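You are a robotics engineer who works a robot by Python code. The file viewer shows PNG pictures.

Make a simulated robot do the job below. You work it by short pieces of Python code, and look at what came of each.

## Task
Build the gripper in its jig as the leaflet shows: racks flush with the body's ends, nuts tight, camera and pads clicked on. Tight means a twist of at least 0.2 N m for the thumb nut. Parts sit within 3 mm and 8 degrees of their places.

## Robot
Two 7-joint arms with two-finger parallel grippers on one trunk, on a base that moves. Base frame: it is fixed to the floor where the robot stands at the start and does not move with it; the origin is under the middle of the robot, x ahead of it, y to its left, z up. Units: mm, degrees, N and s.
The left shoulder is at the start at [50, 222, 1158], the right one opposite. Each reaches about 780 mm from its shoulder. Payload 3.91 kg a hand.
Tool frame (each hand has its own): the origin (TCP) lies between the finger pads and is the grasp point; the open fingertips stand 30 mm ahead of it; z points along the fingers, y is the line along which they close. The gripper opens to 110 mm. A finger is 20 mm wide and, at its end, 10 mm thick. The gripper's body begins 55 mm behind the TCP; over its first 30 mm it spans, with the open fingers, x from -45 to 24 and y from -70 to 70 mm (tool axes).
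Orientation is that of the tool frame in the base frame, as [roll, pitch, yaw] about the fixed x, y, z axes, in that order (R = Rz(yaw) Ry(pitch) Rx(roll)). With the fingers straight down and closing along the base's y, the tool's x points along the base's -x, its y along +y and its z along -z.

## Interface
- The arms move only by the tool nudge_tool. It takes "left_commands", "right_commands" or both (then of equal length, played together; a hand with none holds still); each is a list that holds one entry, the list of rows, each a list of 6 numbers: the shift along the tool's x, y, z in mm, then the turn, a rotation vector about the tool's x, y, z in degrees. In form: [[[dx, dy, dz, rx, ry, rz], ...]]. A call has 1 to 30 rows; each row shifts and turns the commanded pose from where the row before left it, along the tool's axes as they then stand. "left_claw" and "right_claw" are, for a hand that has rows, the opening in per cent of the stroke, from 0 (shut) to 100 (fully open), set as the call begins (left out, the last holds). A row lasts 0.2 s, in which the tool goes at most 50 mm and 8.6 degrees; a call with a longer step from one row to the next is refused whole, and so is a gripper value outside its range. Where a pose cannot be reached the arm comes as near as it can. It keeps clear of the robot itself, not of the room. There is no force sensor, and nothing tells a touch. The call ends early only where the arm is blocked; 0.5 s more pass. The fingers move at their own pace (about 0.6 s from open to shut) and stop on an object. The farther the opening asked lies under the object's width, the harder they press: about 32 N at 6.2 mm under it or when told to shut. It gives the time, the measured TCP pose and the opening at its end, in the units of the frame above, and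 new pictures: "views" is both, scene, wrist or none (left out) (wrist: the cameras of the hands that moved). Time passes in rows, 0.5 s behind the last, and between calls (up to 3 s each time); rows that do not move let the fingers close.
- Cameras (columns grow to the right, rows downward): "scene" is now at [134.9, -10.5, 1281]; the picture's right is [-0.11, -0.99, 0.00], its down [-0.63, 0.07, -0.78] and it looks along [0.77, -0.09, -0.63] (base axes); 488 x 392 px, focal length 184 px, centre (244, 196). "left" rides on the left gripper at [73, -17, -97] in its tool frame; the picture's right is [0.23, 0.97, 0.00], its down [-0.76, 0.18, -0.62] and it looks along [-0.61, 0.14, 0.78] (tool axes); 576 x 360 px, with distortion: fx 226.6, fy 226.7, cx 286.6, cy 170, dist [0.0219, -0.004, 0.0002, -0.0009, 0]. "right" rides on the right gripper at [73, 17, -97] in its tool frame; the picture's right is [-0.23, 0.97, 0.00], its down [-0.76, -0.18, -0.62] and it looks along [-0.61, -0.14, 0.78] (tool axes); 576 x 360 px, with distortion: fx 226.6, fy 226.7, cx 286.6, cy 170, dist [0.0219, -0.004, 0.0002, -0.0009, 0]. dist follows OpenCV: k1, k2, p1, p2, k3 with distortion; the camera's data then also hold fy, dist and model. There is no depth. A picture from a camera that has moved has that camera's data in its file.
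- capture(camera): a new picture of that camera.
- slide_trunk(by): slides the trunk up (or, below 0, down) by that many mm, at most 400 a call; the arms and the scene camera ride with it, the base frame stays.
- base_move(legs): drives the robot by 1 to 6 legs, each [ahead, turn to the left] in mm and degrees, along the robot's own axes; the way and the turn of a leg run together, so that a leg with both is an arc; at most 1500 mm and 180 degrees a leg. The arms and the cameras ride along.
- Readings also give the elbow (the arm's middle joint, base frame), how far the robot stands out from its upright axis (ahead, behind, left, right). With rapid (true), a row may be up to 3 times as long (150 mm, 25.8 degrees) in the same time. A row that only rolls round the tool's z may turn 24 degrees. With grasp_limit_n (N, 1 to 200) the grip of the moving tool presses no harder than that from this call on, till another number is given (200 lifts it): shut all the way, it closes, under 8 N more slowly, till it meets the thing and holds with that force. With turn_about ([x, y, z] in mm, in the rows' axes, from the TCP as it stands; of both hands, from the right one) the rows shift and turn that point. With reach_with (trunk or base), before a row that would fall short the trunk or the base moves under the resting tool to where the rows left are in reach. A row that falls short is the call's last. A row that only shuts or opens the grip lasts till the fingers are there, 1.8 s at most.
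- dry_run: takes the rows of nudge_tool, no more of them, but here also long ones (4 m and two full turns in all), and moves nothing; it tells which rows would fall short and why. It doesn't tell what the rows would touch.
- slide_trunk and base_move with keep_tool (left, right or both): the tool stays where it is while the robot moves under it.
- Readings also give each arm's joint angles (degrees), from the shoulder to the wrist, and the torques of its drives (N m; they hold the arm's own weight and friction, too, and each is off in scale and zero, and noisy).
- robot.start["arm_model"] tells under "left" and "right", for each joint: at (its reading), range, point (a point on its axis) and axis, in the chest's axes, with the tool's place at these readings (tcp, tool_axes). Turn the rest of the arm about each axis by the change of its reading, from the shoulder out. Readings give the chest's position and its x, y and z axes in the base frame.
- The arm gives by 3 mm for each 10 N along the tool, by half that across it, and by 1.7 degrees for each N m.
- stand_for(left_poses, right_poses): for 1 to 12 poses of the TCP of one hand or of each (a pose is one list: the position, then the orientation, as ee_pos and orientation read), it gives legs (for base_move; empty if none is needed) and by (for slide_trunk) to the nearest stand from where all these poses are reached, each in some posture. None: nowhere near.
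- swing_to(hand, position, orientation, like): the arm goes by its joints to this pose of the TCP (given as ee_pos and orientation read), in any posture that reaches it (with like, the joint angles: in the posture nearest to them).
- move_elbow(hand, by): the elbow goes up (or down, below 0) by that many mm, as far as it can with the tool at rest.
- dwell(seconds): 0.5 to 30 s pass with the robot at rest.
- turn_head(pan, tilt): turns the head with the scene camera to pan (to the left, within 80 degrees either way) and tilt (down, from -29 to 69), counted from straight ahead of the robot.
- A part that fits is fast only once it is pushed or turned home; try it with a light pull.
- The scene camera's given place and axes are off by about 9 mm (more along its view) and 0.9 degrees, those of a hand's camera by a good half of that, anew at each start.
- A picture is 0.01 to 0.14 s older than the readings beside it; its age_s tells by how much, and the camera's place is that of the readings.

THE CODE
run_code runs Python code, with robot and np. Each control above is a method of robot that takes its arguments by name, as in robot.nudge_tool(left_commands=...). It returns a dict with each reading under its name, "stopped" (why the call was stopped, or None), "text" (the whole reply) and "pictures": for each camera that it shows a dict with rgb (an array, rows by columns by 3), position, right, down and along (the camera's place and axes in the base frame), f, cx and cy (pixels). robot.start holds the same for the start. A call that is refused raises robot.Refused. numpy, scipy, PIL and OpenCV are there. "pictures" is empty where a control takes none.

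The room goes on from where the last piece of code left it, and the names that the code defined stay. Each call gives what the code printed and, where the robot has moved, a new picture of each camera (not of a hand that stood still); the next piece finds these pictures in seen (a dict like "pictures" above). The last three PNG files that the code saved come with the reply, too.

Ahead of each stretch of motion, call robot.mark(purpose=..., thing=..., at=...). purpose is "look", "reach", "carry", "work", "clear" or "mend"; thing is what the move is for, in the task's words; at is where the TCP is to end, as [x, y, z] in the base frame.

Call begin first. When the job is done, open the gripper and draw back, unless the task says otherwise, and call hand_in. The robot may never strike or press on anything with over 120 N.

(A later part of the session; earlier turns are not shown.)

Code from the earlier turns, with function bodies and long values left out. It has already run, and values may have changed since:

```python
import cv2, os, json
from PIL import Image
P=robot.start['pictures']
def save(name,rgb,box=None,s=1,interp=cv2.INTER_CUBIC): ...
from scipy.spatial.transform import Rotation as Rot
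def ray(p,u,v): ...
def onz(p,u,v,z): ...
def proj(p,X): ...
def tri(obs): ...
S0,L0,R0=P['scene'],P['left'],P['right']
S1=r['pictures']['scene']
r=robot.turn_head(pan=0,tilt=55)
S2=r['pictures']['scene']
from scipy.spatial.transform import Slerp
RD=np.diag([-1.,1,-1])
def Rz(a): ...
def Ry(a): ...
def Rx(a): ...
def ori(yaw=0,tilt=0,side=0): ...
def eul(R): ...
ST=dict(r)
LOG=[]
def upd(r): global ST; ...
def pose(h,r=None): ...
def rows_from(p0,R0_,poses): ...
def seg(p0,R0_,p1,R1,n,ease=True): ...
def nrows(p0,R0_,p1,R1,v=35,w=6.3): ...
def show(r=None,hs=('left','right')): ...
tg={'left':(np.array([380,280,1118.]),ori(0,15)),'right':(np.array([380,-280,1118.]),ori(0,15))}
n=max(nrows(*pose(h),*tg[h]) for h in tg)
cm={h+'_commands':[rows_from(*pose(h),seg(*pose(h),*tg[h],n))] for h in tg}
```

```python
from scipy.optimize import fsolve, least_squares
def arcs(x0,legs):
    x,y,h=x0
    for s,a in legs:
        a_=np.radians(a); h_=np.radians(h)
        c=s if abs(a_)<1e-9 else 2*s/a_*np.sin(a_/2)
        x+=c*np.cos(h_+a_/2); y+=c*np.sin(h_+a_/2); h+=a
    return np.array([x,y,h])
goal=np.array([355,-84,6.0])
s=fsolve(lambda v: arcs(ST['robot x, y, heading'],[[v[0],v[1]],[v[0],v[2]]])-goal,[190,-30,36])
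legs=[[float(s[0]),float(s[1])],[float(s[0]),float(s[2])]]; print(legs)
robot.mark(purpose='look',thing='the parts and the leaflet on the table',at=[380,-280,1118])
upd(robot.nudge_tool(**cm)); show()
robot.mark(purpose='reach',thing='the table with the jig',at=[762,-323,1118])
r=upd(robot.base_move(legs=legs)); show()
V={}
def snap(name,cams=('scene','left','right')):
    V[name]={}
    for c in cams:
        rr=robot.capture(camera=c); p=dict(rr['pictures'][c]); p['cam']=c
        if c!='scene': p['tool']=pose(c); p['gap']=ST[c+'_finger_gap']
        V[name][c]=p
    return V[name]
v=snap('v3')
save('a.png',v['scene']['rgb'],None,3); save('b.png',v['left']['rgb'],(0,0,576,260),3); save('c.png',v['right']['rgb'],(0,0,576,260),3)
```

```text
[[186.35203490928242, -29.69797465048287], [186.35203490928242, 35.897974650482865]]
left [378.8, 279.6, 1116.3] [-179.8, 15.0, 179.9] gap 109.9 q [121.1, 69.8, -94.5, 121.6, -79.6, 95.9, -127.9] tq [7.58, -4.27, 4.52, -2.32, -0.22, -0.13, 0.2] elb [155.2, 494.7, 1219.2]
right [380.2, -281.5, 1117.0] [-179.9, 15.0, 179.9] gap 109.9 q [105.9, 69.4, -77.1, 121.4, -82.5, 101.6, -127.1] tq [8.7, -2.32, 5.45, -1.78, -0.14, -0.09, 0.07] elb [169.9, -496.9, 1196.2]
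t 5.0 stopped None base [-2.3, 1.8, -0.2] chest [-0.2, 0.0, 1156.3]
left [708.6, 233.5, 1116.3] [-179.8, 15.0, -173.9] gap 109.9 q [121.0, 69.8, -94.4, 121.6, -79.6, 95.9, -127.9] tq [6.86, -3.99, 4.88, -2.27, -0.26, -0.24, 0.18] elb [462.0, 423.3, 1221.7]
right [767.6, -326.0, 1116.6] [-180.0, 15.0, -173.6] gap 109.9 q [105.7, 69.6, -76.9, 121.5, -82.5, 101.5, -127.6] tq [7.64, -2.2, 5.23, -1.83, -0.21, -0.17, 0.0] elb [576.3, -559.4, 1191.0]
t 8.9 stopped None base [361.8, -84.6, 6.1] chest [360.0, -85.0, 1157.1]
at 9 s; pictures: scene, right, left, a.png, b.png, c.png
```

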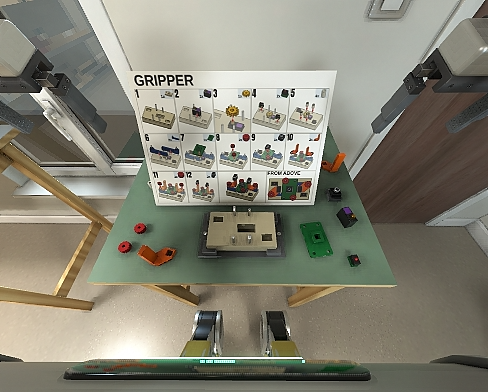

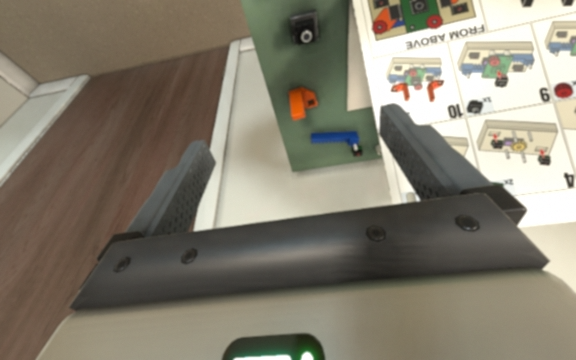

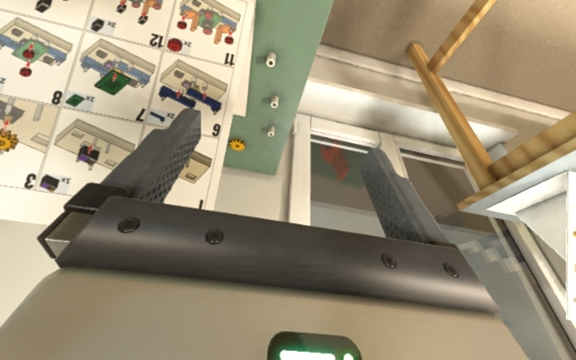

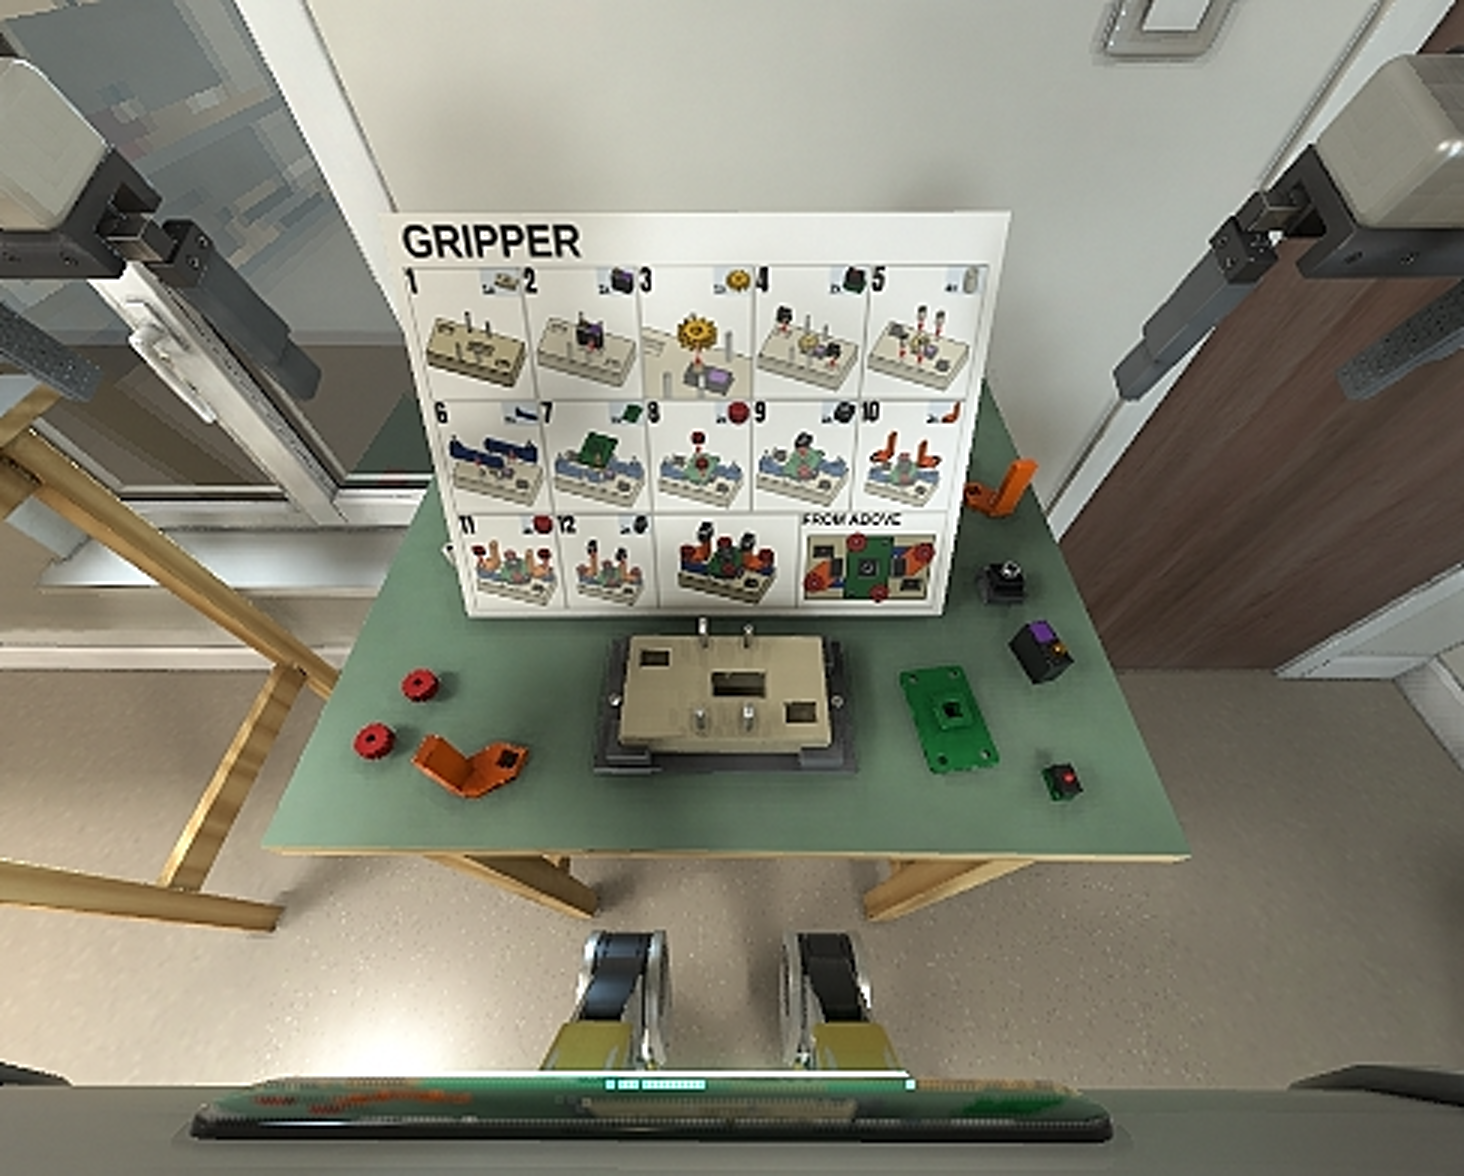

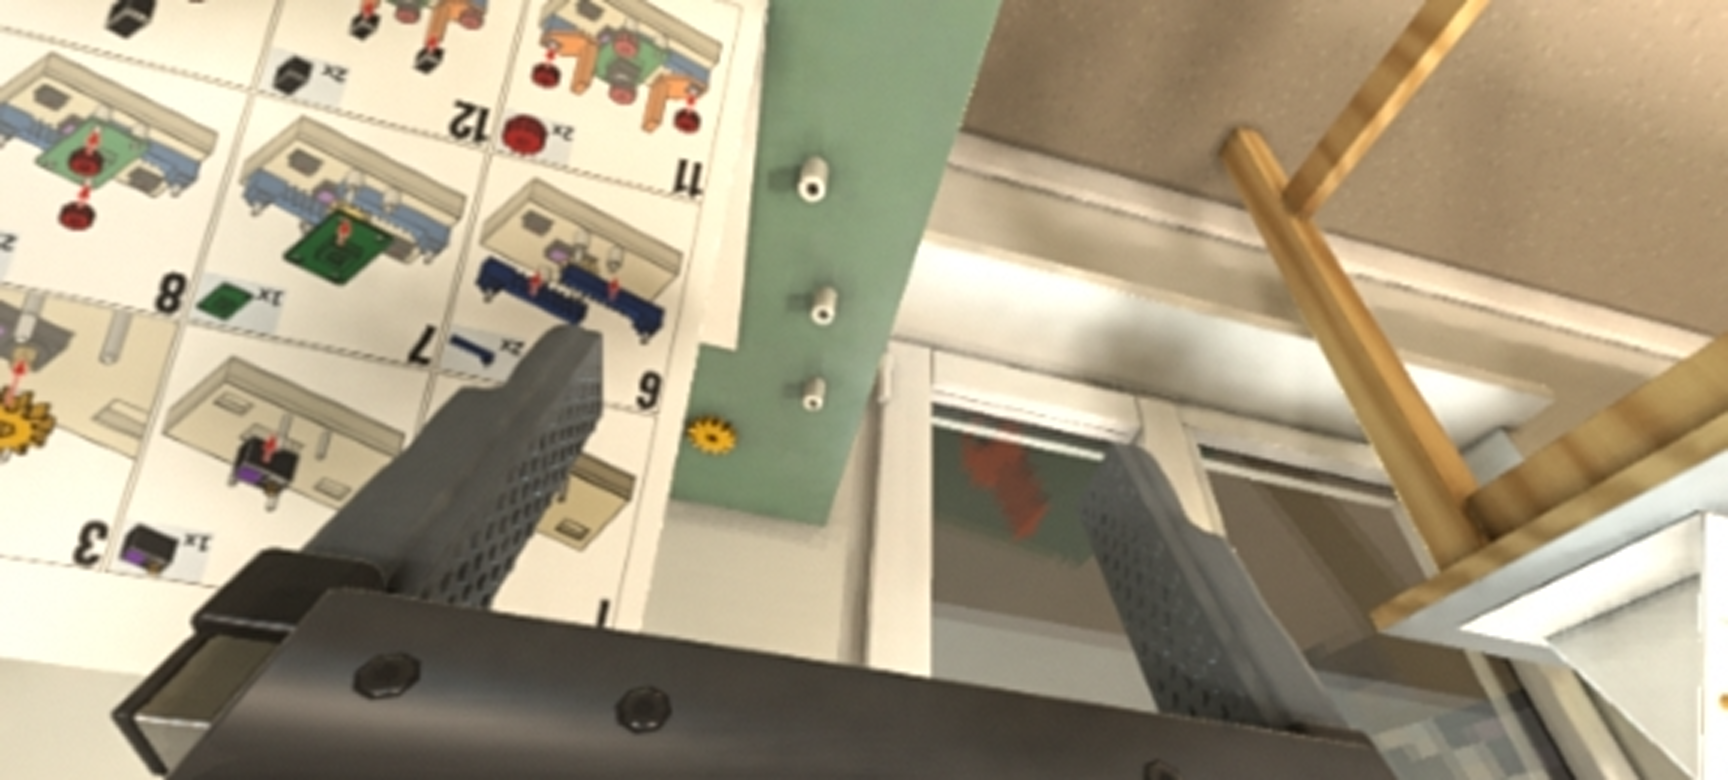

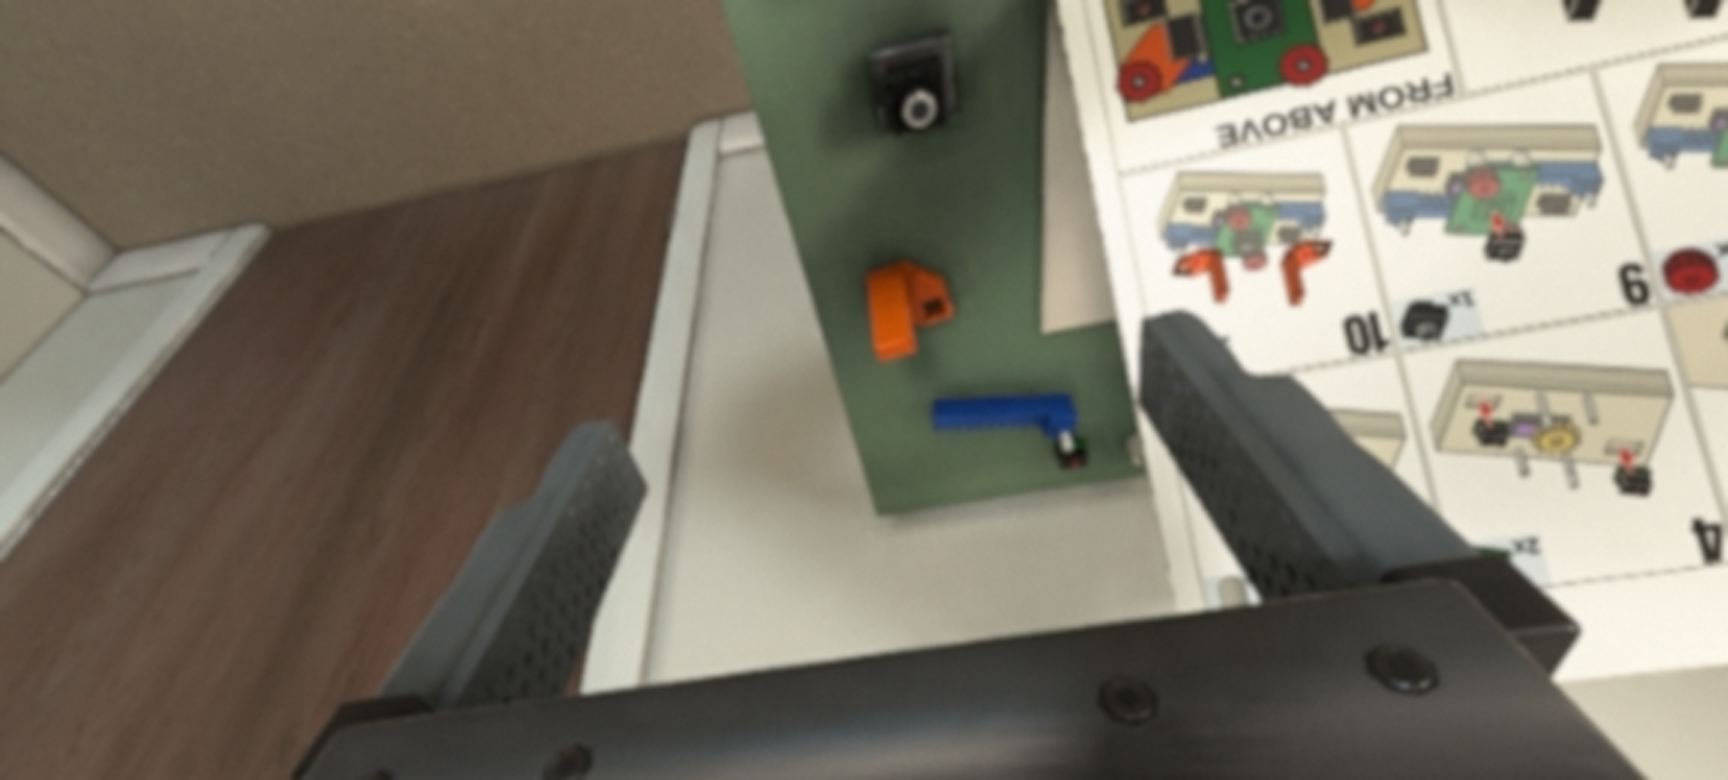

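```python
S3,L3,R3=v['scene'],v['left'],v['right']
TO=np.array([563.,-63,0]); TH=6.0
def w2t(X): return (np.array(X,float)-TO)@Rz(TH)
def t2w(X): return np.array(X,float)@Rz(TH).T+TO
for n,p,u,vv,z in [('FL',S3,263,847,825),('FR',S3,1190,857,825),('BL',L3,825,525,825),('BR',R3,878,515,825),('gear',L3,711,435,832),('sp1',L3,812,187,850),('sp2',L3,822,312,850),('sp3',L3,812,402,850),
   ('standBL',L3,738,348,825),('standBR',R3,1043,333,825),('rack a',R3,935,415,835),('rack b',R3,1075,410,835),('sw2',R3,1070,455,835),('sp4',R3,1135,450,835),('finger2',R3,933,305,832),('camera',R3,918,108,855),
   ('leafBL',S3,470,616,825),('leafBR',S3,942,613,825),('bodyFL',S3,618,739,860),('bodyFR',S3,830,739,860),('bodyBL',S3,630,636,860),('bodyBR',S3,822,636,860),('nut1',S3,374,738,838),('nut2',S3,420,683,838),('cover',S3,950,712,835),('motor',S3,1042,640,855),('sw1',S3,1065,778,840)]:
    X=onz(p,(u+.5)/3-.5,(vv+.5)/3-.5,z); print(n,X,w2t(X))
print(tri([(S3,1010/3,570/3),(R3,918/3,108/3),(S2,951/3,335/3)]))
def rect(p,O,ex,ey,w,h,s):
    X=O+np.arange(0,w,1/s)[None,:,None]*ex+np.arange(0,h,1/s)[:,None,None]*ey
    uv=proj(p,X.reshape(-1,3)).reshape(X.shape[0],X.shape[1],2).astype(np.float32)
    return cv2.remap(p['rgb'],uv[...,0],uv[...,1],cv2.INTER_CUBIC)
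save('a.png',S3['rgb'],(125,65,340,210),7)
save('b.png',S3['rgb'],(190,195,380,280),8)
```

```text
FL [520.  271.1 825. ] [ -7.9 336.8 825. ]
FR [ 582.6 -389.1  825. ] [ -14.6 -326.4  825. ]
BL [1118.5  319.6  825. ] [592.4 322.5 825. ]
BR [1169.  -334.8  825. ] [ 574.2 -333.7  825. ]
gear [1028.3  200.9  832. ] [490.4 213.8 832. ]
sp1 [799.7 222.2 850. ] [265.3 258.9 850. ]
sp2 [871.8 248.2 850. ] [339.6 277.3 850. ]
sp3 [946.4 262.4 850. ] [415.3 283.6 850. ]
standBL [940.6 205.1 825. ] [403.6 227.2 825. ]
standBR [ 982.9 -205.1  825. ] [ 402.7 -185.2  825. ]
rack a [1038.8 -281.1  835. ] [ 450.4 -266.7  835. ]
rack b [1051.5 -176.3  835. ] [ 474.  -163.7  835. ]
sw2 [1103.4 -172.9  835. ] [ 525.9 -165.8  835. ]
sp4 [1106.6 -120.5  835. ] [ 534.6 -114.   835. ]
finger2 [ 943.2 -279.9  832. ] [ 355.5 -255.4  832. ]
camera [ 816.3 -286.6  855. ] [ 228.5 -248.8  855. ]
leafBL [725.  197.2 825. ] [188.3 241.8 825. ]
leafBR [ 773.8 -236.7  825. ] [ 191.5 -194.8  825. ]
bodyFL [613.   26.4 860. ] [ 59.1  83.7 860. ]
bodyFR [ 629.3 -128.9  860. ] [ 59.  -72.5 860. ]
bodyBL [700.   36.1 860. ] [146.6  84.2 860. ]
bodyBR [ 716.6 -122.   860. ] [146.6 -74.8 860. ]
nut1 [601.4 221.  838. ] [ 67.9 278.4 838. ]
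nut2 [650.  205.5 838. ] [114.6 257.9 838. ]
cover [ 671.3 -228.7  835. ] [  90.4 -176.1  835. ]
motor [ 734.8 -305.3  855. ] [ 145.6 -258.9  855. ]
sw1 [ 625.2 -305.5  840. ] [  36.5 -247.7  840. ]
(array([ 810.9, -290.1,  855.3]), [5.4, 6.5, 1.3])
at 9 s; pictures: a.png, b.png
```

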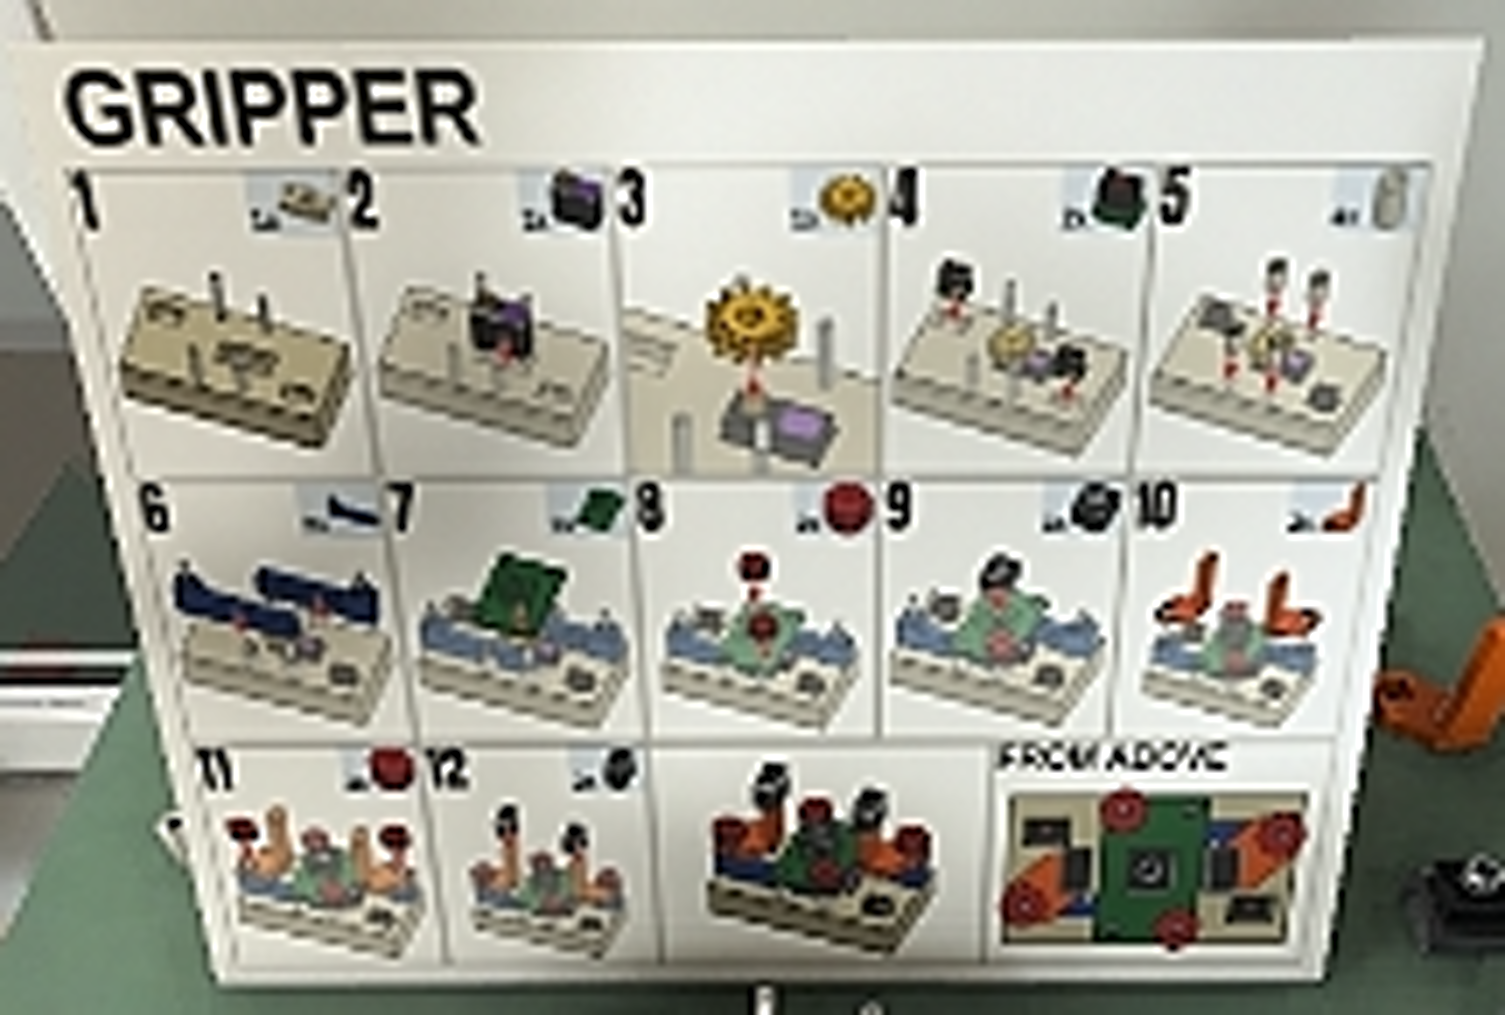

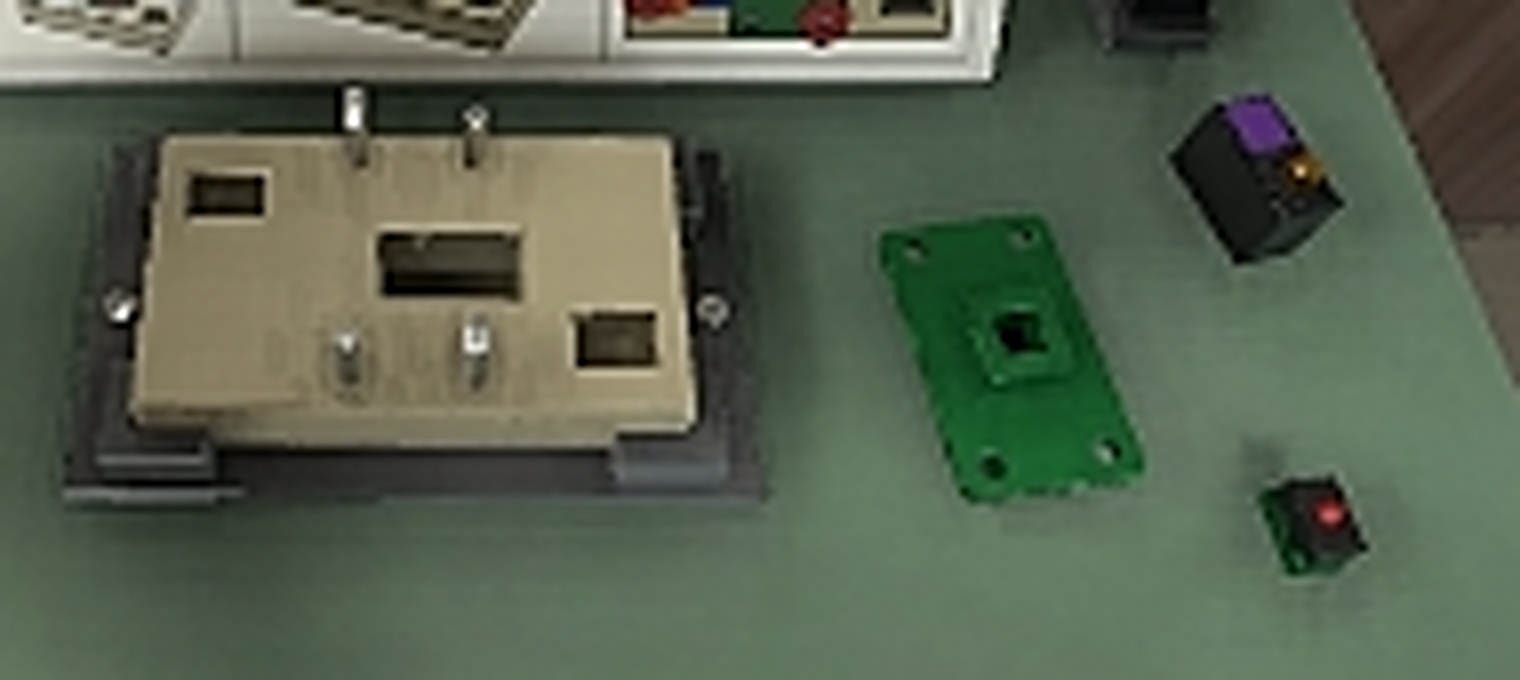

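```python
import time, sys
print(os.cpu_count(), cv2.__version__, sys.version)
print(open('now.json').read()[:600]); print(os.listdir('pics')[:20])
O=t2w([348,243,1093]); ex=Rz(TH)@np.array([0,-1.,0]); ey=Rz(TH)@np.array([-0.5,0,-0.866])
def avg(cam,n=6):
    ps=[robot.capture(camera=cam)['pictures'][cam] for i in range(n)]
    A=np.stack([p['rgb'].astype(float) for p in ps]); print(cam,'noise',A.std(0).mean())
    return A.mean(0)
for c in ('left','right','scene'): avg(c,3)
Image.fromarray(rect(L3,O+ey*40-ex*10,ex,ey,280,270,5)).save('a.png')
Image.fromarray(rect(R3,O+ey*30+ex*200,ex,ey,250,280,5)).save('b.png')
```

```text
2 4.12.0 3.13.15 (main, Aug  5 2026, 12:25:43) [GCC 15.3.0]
{"scene": "pics/016_scene", "right": "pics/016_right", "left": "pics/016_left"}
['001_scene.png', '014_left.png', '001_right.png', '015_right.json', '016_right.json', '000_scene.png', '010_right.json', '013_scene.png', '010_scene.png', '000_left.json', '016_left.json', '003_right.png', '001_right.json', '015_right.png', '000_left.png', '003_left.json', '002_scene.png', '008_left.png', '010_left.json', '000_scene.json']
left noise 0.710028662662759
right noise 3.160506077876138
scene noise 0.533178282839685
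at 9 s; pictures: a.png, b.png
```

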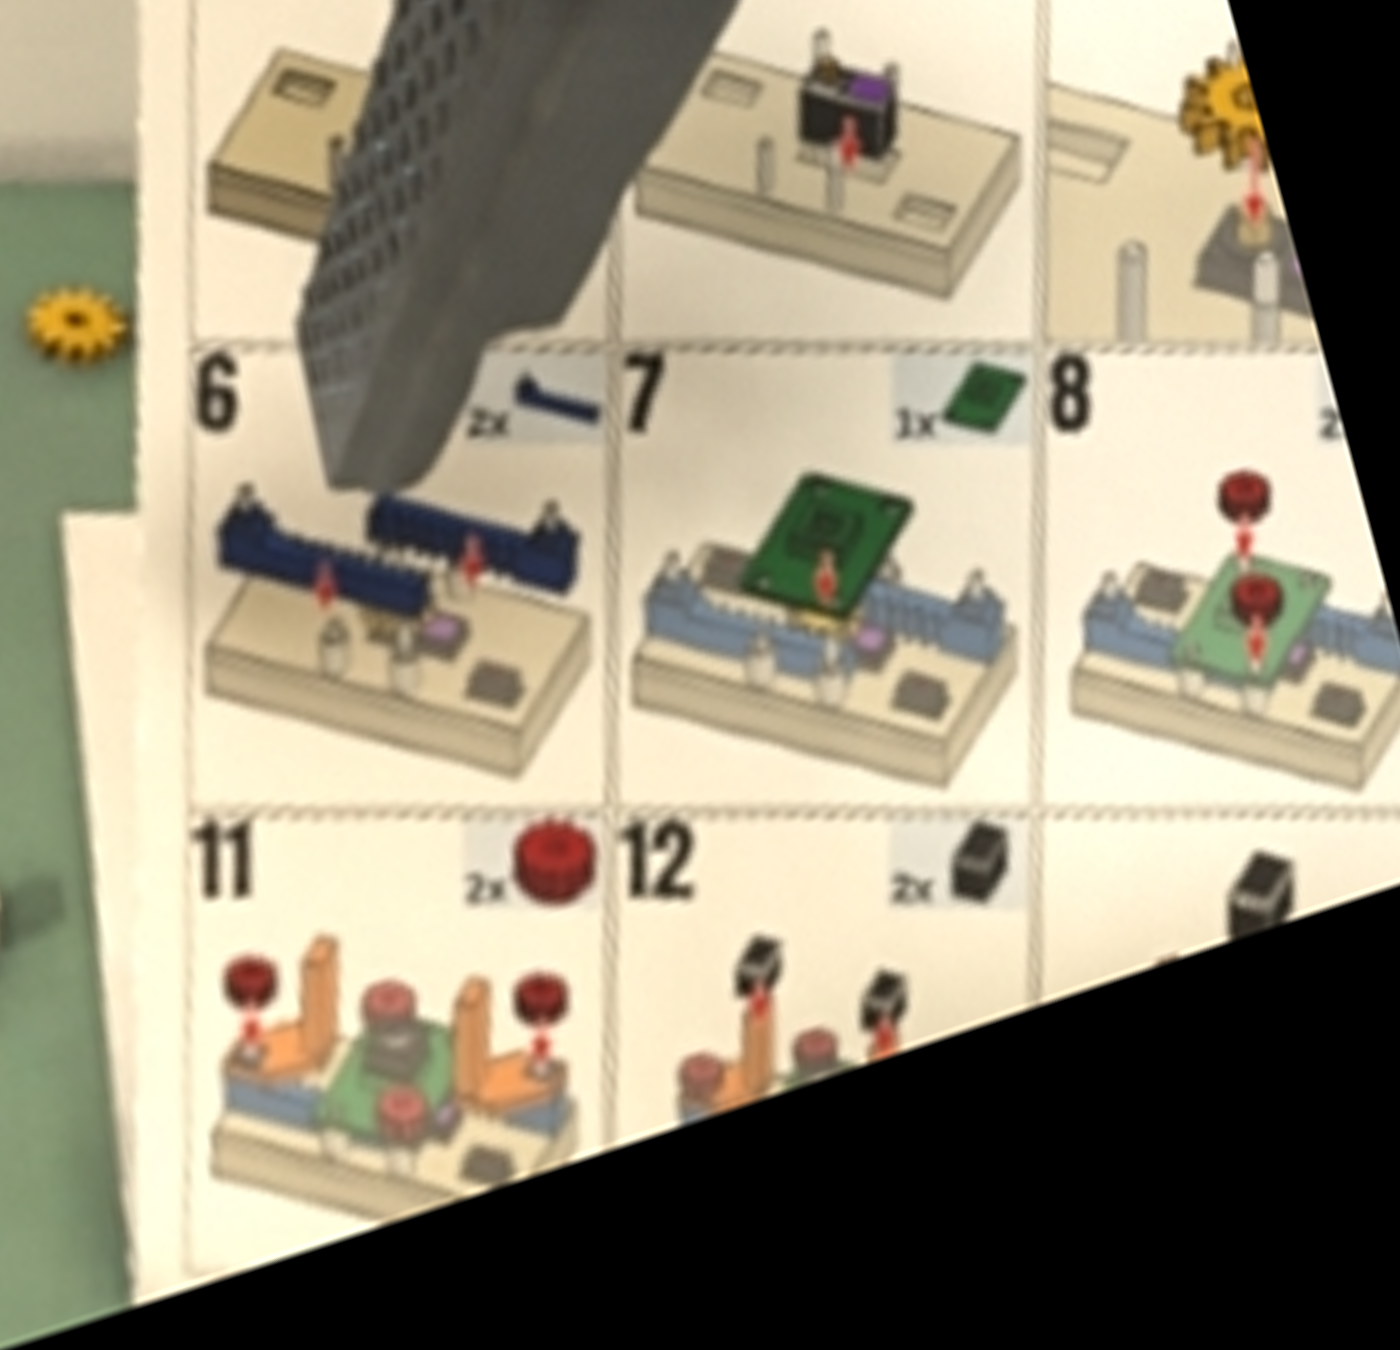

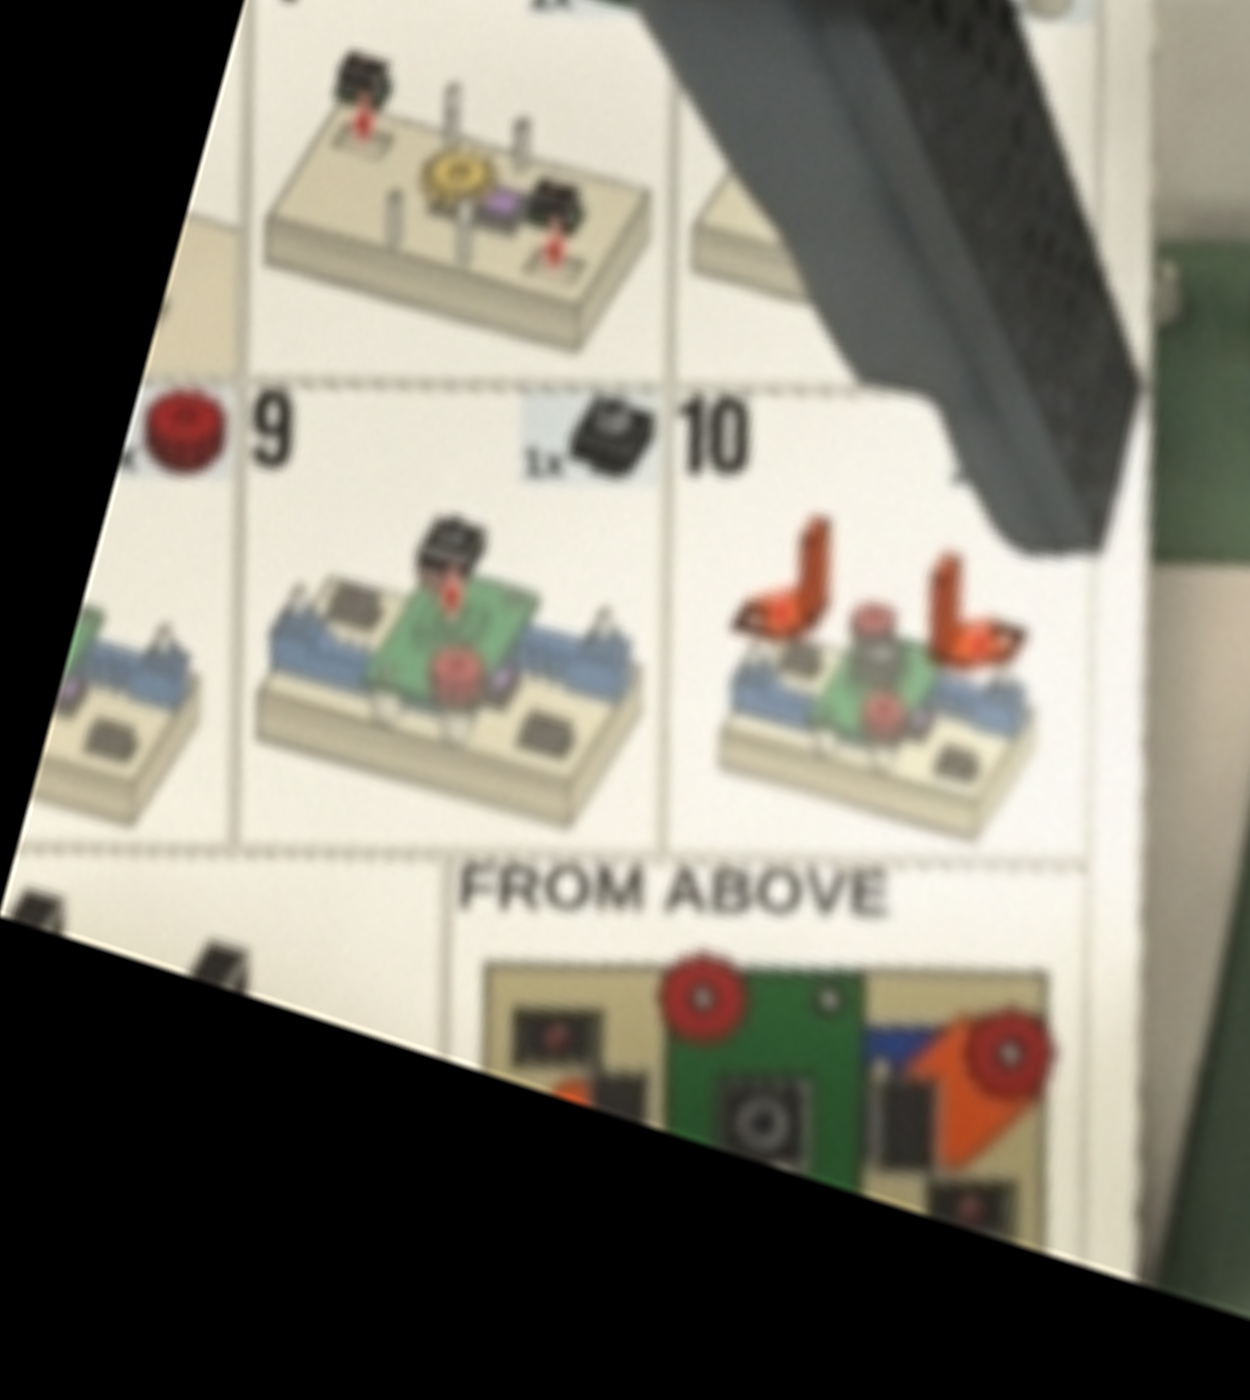

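```python
RT=Rz(TH)
def tpose(h,r=None):
    p,R=pose(h,r); return w2t(p), RT.T@R
def yaw_of(R): return np.degrees(np.arctan2(-R[1,0],-R[0,0]))
def plan(h,wps,v=180,w=36,T=0.4,start=None):
    """wps: list of (pos,R[,v]) in the table frame -> dense poses, 0.02 s apart"""
    p0,R0_=start or tpose(h); ps=[p0]; qs=[Rot.from_matrix(R0_).as_quat()]
    for wp in wps:
        p1=np.array(wp[0],float); R1=wp[1]; vv=wp[2] if len(wp)>2 else v
        rv=Rot.from_matrix(R0_.T@R1).as_rotvec(); 
        d=max(np.linalg.norm(p1-p0)/vv,np.degrees(np.linalg.norm(rv))/w,0.02); n=int(np.ceil(d/0.02))
        for i in range(1,n+1):
            ps.append(p0+(p1-p0)*i/n); q=(Rot.from_matrix(R0_)*Rot.from_rotvec(rv*i/n)).as_quat()
            qs.append(q if q@qs[-1]>0 else -q)
        p0,R0_=p1,R1
    A=np.c_[np.array(ps),np.array(qs)]; k=int(round(T/0.02))
    if k>1:
        A=np.r_[[A[0]]*(k-1),A,[A[-1]]*(k-1)]
        A=np.stack([np.convolve(A[:,j],np.ones(k)/k,'valid') for j in range(7)],1)
    return A
def sample(A,n):
    t=np.linspace(0,len(A)-1,n+1)[1:]
    B=np.stack([np.interp(t,np.arange(len(A)),A[:,j]) for j in range(7)],1)
    return [(b[:3],Rot.from_quat(b[3:]).as_matrix()) for b in B]
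def mkrows(left=None,right=None,**kw):
    As={h:plan(h,wp,**kw) for h,wp in (('left',left),('right',right)) if wp is not None}
    n=max(int(np.ceil((len(A)-1)/10)) for A in As.values()); n=max(n,1)
    return {h:rows_from(*tpose(h),sample(A,n)) for h,A in As.items()}
def tshow(hs=('left','right')):
    for h in hs:
        p,R=tpose(h); print(h,p,'yaw %.1f'%yaw_of(R),'z-axis',np.round(np.degrees(R[:2,2]),1),'gap',ST[h+'_finger_gap'],'q',ST[h+'_joint angles'],'tq',ST[h+'_joint torques'],'elb',w2t(ST[h+'_elbow']))
    b=ST['robot x, y, heading']
    print('t',ST['time_s'],'stopped',ST['stopped'],'base',w2t([b[0],b[1],0])[:2],round(b[2]-TH,1),'chest',w2t(ST['chest position']))
def dry(left=None,right=None,**kw):
    rows=mkrows(left,right,**kw); n=len(next(iter(rows.values())))
    if n>30:
        As={h:plan(h,wp,**kw) for h,wp in (('left',left),('right',right)) if wp is not None}
        rows={h:rows_from(*tpose(h),sample(A,30)) for h,A in As.items()}
    t=robot.dry_run(**{h+'_commands':[rows[h]] for h in rows})['text']; print('rows',n,t); return t
def go(left=None,right=None,lg=None,rg=None,extra={},quiet=False,**kw):
    rows=mkrows(left,right,**kw); n=len(next(iter(rows.values())))
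    for i in range(0,n,30):
        a={h+'_commands':[rows[h][i:i+30]] for h in rows}
        if lg is not None: a['left_claw']=float(np.clip(lg/1.1,0,100))
        if rg is not None: a['right_claw']=float(np.clip(rg/1.1,0,100))
        r=upd(robot.nudge_tool(**a,**extra))
        if r['stopped']: print('STOPPED',r['text']); break
    if not quiet: tshow(tuple(rows))
    return r
def mark(purpose,thing,at): robot.mark(purpose=purpose,thing=thing,at=[round(float(x),1) for x in t2w(at)])
def snap(name,cams=('scene','left','right'),n=None):
    V.setdefault(name,{})
    for c in cams:
        ps=[robot.capture(camera=c)['pictures'][c] for i in range(n or {'scene':2,'left':3,'right':8}[c])]
        p=dict(ps[-1]); p['rgb']=np.clip(np.mean([q['rgb'].astype(float) for q in ps],0)+.5,0,255).astype(np.uint8); p['cam']=c; p['name']=name
        if c!='scene': p['tool']=pose(c); p['gap']=ST[c+'_finger_gap']
        p['st']={k:v for k,v in ST.items() if k not in('pictures','text')}
        V[name][c]=p
    return V[name]
v=snap('v3')
for c in ('left','right'):
    p=v[c]; tp,tR=p['tool']; print(c,np.round(tR.T@(p['position']-tp),2).tolist(),[np.round(tR.T@p[k],4).tolist() for k in('right','down','along')])
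    p=P[c]; tp,tR=pose(c,robot.start); print(c,np.round(tR.T@(p['position']-tp),2).tolist(),[np.round(tR.T@p[k],4).tolist() for k in('right','down','along')])
tshow()
dry(left=[([300,170,1190],ori(-10,12)),([380,100,1210],ori(-20,10))],right=[([146,-259,980],ori(12,0))])
```

```text
left [74.42, -16.01, -97.43] [[0.2257, 0.9741, -0.0011], [-0.7618, 0.1759, -0.6236], [-0.6071, 0.1417, 0.7818]]
left [73.13, -17.4, -96.63] [[0.2287, 0.9735, 0.0011], [-0.76, 0.1792, -0.6248], [-0.6084, 0.1421, 0.7808]]
right [72.65, 19.56, -97.53] [[-0.2273, 0.9739, 0.0001], [-0.7621, -0.1779, -0.6225], [-0.6061, -0.1416, 0.7826]]
right [73.4, 17.53, -96.43] [[-0.2273, 0.9738, -0.0006], [-0.7617, -0.1782, -0.623], [-0.6067, -0.1412, 0.7823]]
left [ 175.8  279.7 1116.3] yaw 0.1 z-axis [14.8 -0.2] gap 109.9 q [121.0, 69.8, -94.4, 121.6, -79.6, 95.9, -127.9] tq [6.86, -3.99, 4.88, -2.27, -0.26, -0.24, 0.18] elb [ -49.6  494.2 1221.7]
right [ 176.  -282.9 1116.6] yaw 0.4 z-axis [14.8  0.1] gap 109.9 q [105.7, 69.6, -76.9, 121.5, -82.5, 101.5, -127.6] tq [7.64, -2.2, 5.23, -1.83, -0.21, -0.17, 0.0] elb [ -38.7 -495.1 1191. ]
t 8.9 stopped None base [-202.4   -0.5] 0.1 chest [-204.2   -0.7 1157.1]
rows 11 every row is in reach
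at 9 s; pictures: scene
```

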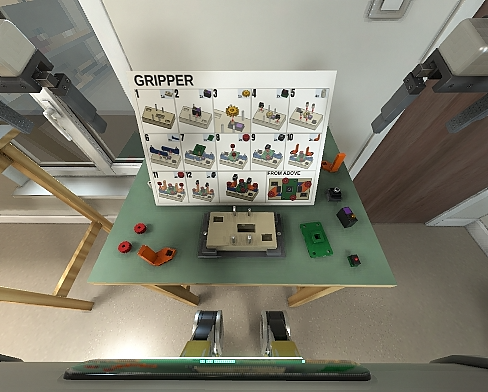

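```python
rr=robot.capture(camera='right'); print({k:v for k,v in rr.items() if k!='pictures'})
print(rr['pictures']['right']['position'].tolist(), R3['position'].tolist(), seen['scene'].keys())
for i in range(3): print(robot.capture(camera='left')['pictures']['left']['position'].tolist())
print(L3['position'].tolist(), L3['along'].tolist())
for f in sorted(os.listdir('pics')):
    if f.endswith('right.json'): print(f, open('pics/'+f).read()[:260])
```

```text
{'stopped': None, 'text': 'taken', 'taken': ''}
[670.6, -317.2, 1192.0] [670.6, -317.2, 1192.0] dict_keys(['position', 'right', 'down', 'along', 'f', 'cx', 'cy', 'age_s', 'rgb'])
[613.7, 207.6, 1191.2]
[613.7, 207.6, 1191.2]
[613.7, 207.6, 1191.2]
[613.7, 207.6, 1191.2] [0.7697, 0.222, -0.5985]
000_right.json {"position": [246.3, -100.2, 1222.9], "right": [0.2273, 0.9738, -0.0011], "down": [0.7617, -0.1771, 0.6233], "along": [0.6067, -0.1426, -0.7821], "f": 226.6, "cx": 286.6, "cy": 170.0, "fy": 226.7, "dist": [0.0219, -0.004, 0.0002, -0.0009, 0], "model": "radial"
001_right.json {"position": [246.3, -100.2, 1222.9], "right": [0.2273, 0.9738, -0.0011], "down": [0.7617, -0.1771, 0.6233], "along": [0.6067, -0.1426, -0.7821], "f": 226.6, "cx": 286.6, "cy": 170.0, "fy": 226.7, "dist": [0.0219, -0.004, 0.0002, -0.0009, 0], "model": "radial"
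003_right.json {"position": [246.3, -100.2, 1222.9], "right": [0.2274, 0.9738, -0.0011], "down": [0.7617, -0.1772, 0.6232], "along": [0.6067, -0.1425, -0.7821], "f": 226.6, "cx": 286.6, "cy": 170.0, "fy": 226.7, "dist": [0.0219, -0.004, 0.0002, -0.0009, 0], "model": "radial"
008_right.json {"position": [246.3, -100.2, 1222.9], "right": [0.2274, 0.9738, -0.0011], "down": [0.7617, -0.1772, 0.6232], "along": [0.6067, -0.1426, -0.7821], "f": 226.6, "cx": 286.6, "cy": 170.0, "fy": 226.7, "dist": [0.0219, -0.004, 0.0002, -0.0009, 0], "model": "radial"
010_right.json {"position": [246.3, -100.2, 1222.9], "right": [0.2274, 0.9738, -0.0011], "down": [0.7617, -0.1772, 0.6232], "along": [0.6067, -0.1426, -0.7821], "f": 226.6, "cx": 286.6, "cy": 170.0, "fy": 226.7, "dist": [0.0219, -0.004, 0.0002, -0.0009, 0], "model": "radial"
015_right.json {"position": [670.6, -317.2, 1192.0], "right": [0.1097, 0.9923, 0.0587], "down": [0.5913, -0.1127, 0.7985], "along": [0.7989, -0.0529, -0.5991], "f": 226.6, "cx": 286.6, "cy": 170.0, "fy": 226.7, "dist": [0.0219, -0.004, 0.0002, -0.0009, 0], "model": "radial",
016_right.json {"position": [670.6, -317.2, 1192.0], "right": [0.1097, 0.9923, 0.0587], "down": [0.5913, -0.1127, 0.7985], "along": [0.7989, -0.0529, -0.5991], "f": 226.6, "cx": 286.6, "cy": 170.0, "fy": 226.7, "dist": [0.0219, -0.004, 0.0002, -0.0009, 0], "model": "radial",
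020_right.json {"position": [670.6, -317.2, 1192.0], "right": [0.1097, 0.9923, 0.0587], "down": [0.5913, -0.1127, 0.7985], "along": [0.7989, -0.0529, -0.5991], "f": 226.6, "cx": 286.6, "cy": 170.0, "fy": 226.7, "dist": [0.0219, -0.004, 0.0002, -0.0009, 0], "model": "radial",
021_right.json {"position": [670.6, -317.2, 1192.0], "right": [0.1097, 0.9923, 0.0587], "down": [0.5913, -0.1127, 0.7985], "along": [0.7989, -0.0529, -0.5991], "f": 226.6, "cx": 286.6, "cy": 170.0, "fy": 226.7, "dist": [0.0219, -0.004, 0.0002, -0.0009, 0], "model": "radial",
022_right.json {"position": [670.6, -317.2, 1192.0], "right": [0.1097, 0.9923, 0.0587], "down": [0.5913, -0.1127, 0.7985], "along": [0.7989, -0.0529, -0.5991], "f": 226.6, "cx": 286.6, "cy": 170.0, "fy": 226.7, "dist": [0.0219, -0.004, 0.0002, -0.0009, 0], "model": "radial",
031_right.json {"position": [670.6, -317.2, 1192.0], "right": [0.1097, 0.9923, 0.0587], "down": [0.5913, -0.1127, 0.7985], "along": [0.7989, -0.0529, -0.5991], "f": 226.6, "cx": 286.6, "cy": 170.0, "fy": 226.7, "dist": [0.0219, -0.004, 0.0002, -0.0009, 0], "model": "radial",
032_right.json {"position": [670.6, -317.2, 1192.0], "right": [0.1097, 0.9923, 0.0587], "down": [0.5913, -0.1127, 0.7985], "along": [0.7989, -0.0529, -0.5991], "f": 226.6, "cx": 286.6, "cy": 170.0, "fy": 226.7, "dist": [0.0219, -0.004, 0.0002, -0.0009, 0], "model": "radial",
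033_right.json {"position": [670.6, -317.2, 1192.0], "right": [0.1097, 0.9923, 0.0587], "down": [0.5913, -0.1127, 0.7985], "along": [0.7989, -0.0529, -0.5991], "f": 226.6, "cx": 286.6, "cy": 170.0, "fy": 226.7, "dist": [0.0219, -0.004, 0.0002, -0.0009, 0], "model": "radial",
034_right.json {"position": [670.6, -317.2, 1192.0], "right": [0.1097, 0.9923, 0.0587], "down": [0.5913, -0.1127, 0.7985], "along": [0.7989, -0.0529, -0.5991], "f": 226.6, "cx": 286.6, "cy": 170.0, "fy": 226.7, "dist": [0.0219, -0.004, 0.0002, -0.0009, 0], "model": "radial",
035_right.json {"position": [670.6, -317.2, 1192.0], "right": [0.1097, 0.9923, 0.0587], "down": [0.5913, -0.1127, 0.7985], "along": [0.7989, -0.0529, -0.5991], "f": 226.6, "cx": 286.6, "cy": 170.0, "fy": 226.7, "dist": [0.0219, -0.004, 0.0002, -0.0009, 0], "model": "radial",
036_right.json {"position": [670.6, -317.2, 1192.0], "right": [0.1097, 0.9923, 0.0587], "down": [0.5913, -0.1127, 0.7985], "along": [0.7989, -0.0529, -0.5991], "f": 226.6, "cx": 286.6, "cy": 170.0, "fy": 226.7, "dist": [0.0219, -0.004, 0.0002, -0.0009, 0], "model": "radial",
037_right.json {"position": [670.6, -317.2, 1192.0], "right": [0.1097, 0.9923, 0.0587], "down": [0.5913, -0.1127, 0.7985], "along": [0.7989, -0.0529, -0.5991], "f": 226.6, "cx": 286.6, "cy": 170.0, "fy": 226.7, "dist": [0.0219, -0.004, 0.0002, -0.0009, 0], "model": "radial",
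038_right.json {"position": [670.6, -317.2, 1192.0], "right": [0.1097, 0.9923, 0.0587], "down": [0.5913, -0.1127, 0.7985], "along": [0.7989, -0.0529, -0.5991], "f": 226.6, "cx": 286.6, "cy": 170.0, "fy": 226.7, "dist": [0.0219, -0.004, 0.0002, -0.0009, 0], "model": "radial",
040_right.json {"position": [670.6, -317.2, 1192.0], "right": [0.1097, 0.9923, 0.0587], "down": [0.5913, -0.1127, 0.7985], "along": [0.7989, -0.0529, -0.5991], "f": 226.6, "cx": 286.6, "cy": 170.0, "fy": 226.7, "dist": [0.0219, -0.004, 0.0002, -0.0009, 0], "model": "radial",
041_right.json {"position": [670.6, -317.2, 1192.0], "right": [0.1097, 0.9923, 0.0587], "down": [0.5913, -0.1127, 0.7985], "along": [0.7989, -0.0529, -0.5991], "f": 226.6, "cx": 286.6, "cy": 170.0, "fy": 226.7, "dist": [0.0219, -0.004, 0.0002, -0.0009, 0], "model": "radial",
at 9 s; pictures: none, as the robot has not moved
```

```python
mark('look','the parts behind the leaflet',[380,100,1210])
go(left=[([270,130,1180],ori(-10,15))],right=[([160,-270,1050],ori(6,5))])
v=snap('v4')
mark('look','the parts behind the leaflet',[380,100,1210])
go(left=[([385,90,1210],ori(-20,8))],right=[([146,-259,980],ori(12,0))])
v=snap('v5')
for nm in('v4','v5'):
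  for c in ('left','right'):
    p=V[nm][c]; tp,tR=p['tool']; print(c,np.round(tR.T@(p['position']-tp),2).tolist(),[np.round(tR.T@p[k],4).tolist() for k in('right','down','along')])
def up(name,p,box=(0,0,576,240),s=3):
    x0,y0,x1,y1=box; save(name,p['rgb'][y0:y1,x0:x1][::-1,::-1],None,s)
up('a.png',V['v4']['left']); up('b.png',v['left']); up('c.png',v['right'])
```

```text
left [ 269.8  129.4 1180.2] yaw -10.0 z-axis [14.5 -2.9] gap 109.9 q [119.7, 34.0, -91.1, 91.6, -75.8, 94.6, -131.4] tq [10.88, -0.85, 5.69, -2.06, -0.22, -0.31, 0.09] elb [  73.1  372.4 1284.6]
right [ 162.1 -269.2 1051. ] yaw 6.1 z-axis [5.  0.5] gap 109.9 q [97.8, 68.6, -80.9, 123.2, -82.5, 98.8, -130.5] tq [8.41, -1.23, 5.56, -1.26, 0.01, -0.02, 0.0] elb [ -27.9 -494.2 1177.5]
t 10.9 stopped None base [-202.1   -0.5] 0.1 chest [-203.9   -1.3 1156.3]
left [ 384.    91.6 1209.2] yaw -19.7 z-axis [ 7.9 -2.5] gap 109.9 q [113.0, 0.6, -80.2, 26.5, -89.7, 106.7, -172.2] tq [14.43, 1.23, 2.02, 0.65, -0.04, -0.2, 0.2] elb [ 119.1  206.8 1276.9]
right [ 144.6 -259.2  978.6] yaw 12.0 z-axis [-0.   0.2] gap 109.9 q [90.4, 68.4, -87.6, 126.2, -88.2, 92.1, -134.0] tq [8.02, 0.47, 5.48, -0.34, 0.05, -0.01, 0.02] elb [ -22.1 -492.5 1157. ]
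t 12.8 stopped None base [-202.1   -0.5] 0.1 chest [-203.8   -1.4 1156.4]
left [73.37, -16.11, -96.12] [[0.2277, 0.9737, -0.0018], [-0.7604, 0.1766, -0.625], [-0.6082, 0.1436, 0.7807]]
right [74.0, 18.12, -96.52] [[-0.2312, 0.9729, 0.0016], [-0.7601, -0.1796, -0.6245], [-0.6074, -0.1455, 0.7809]]
left [71.87, -16.35, -97.89] [[0.2262, 0.9741, 0.0005], [-0.7605, 0.177, -0.6248], [-0.6086, 0.141, 0.7809]]
right [71.05, 19.53, -97.03] [[-0.2286, 0.9735, 0.0021], [-0.7611, -0.1773, -0.6239], [-0.6071, -0.1443, 0.7815]]
at 13 s; pictures: scene, right, left, a.png, b.png, c.png
```

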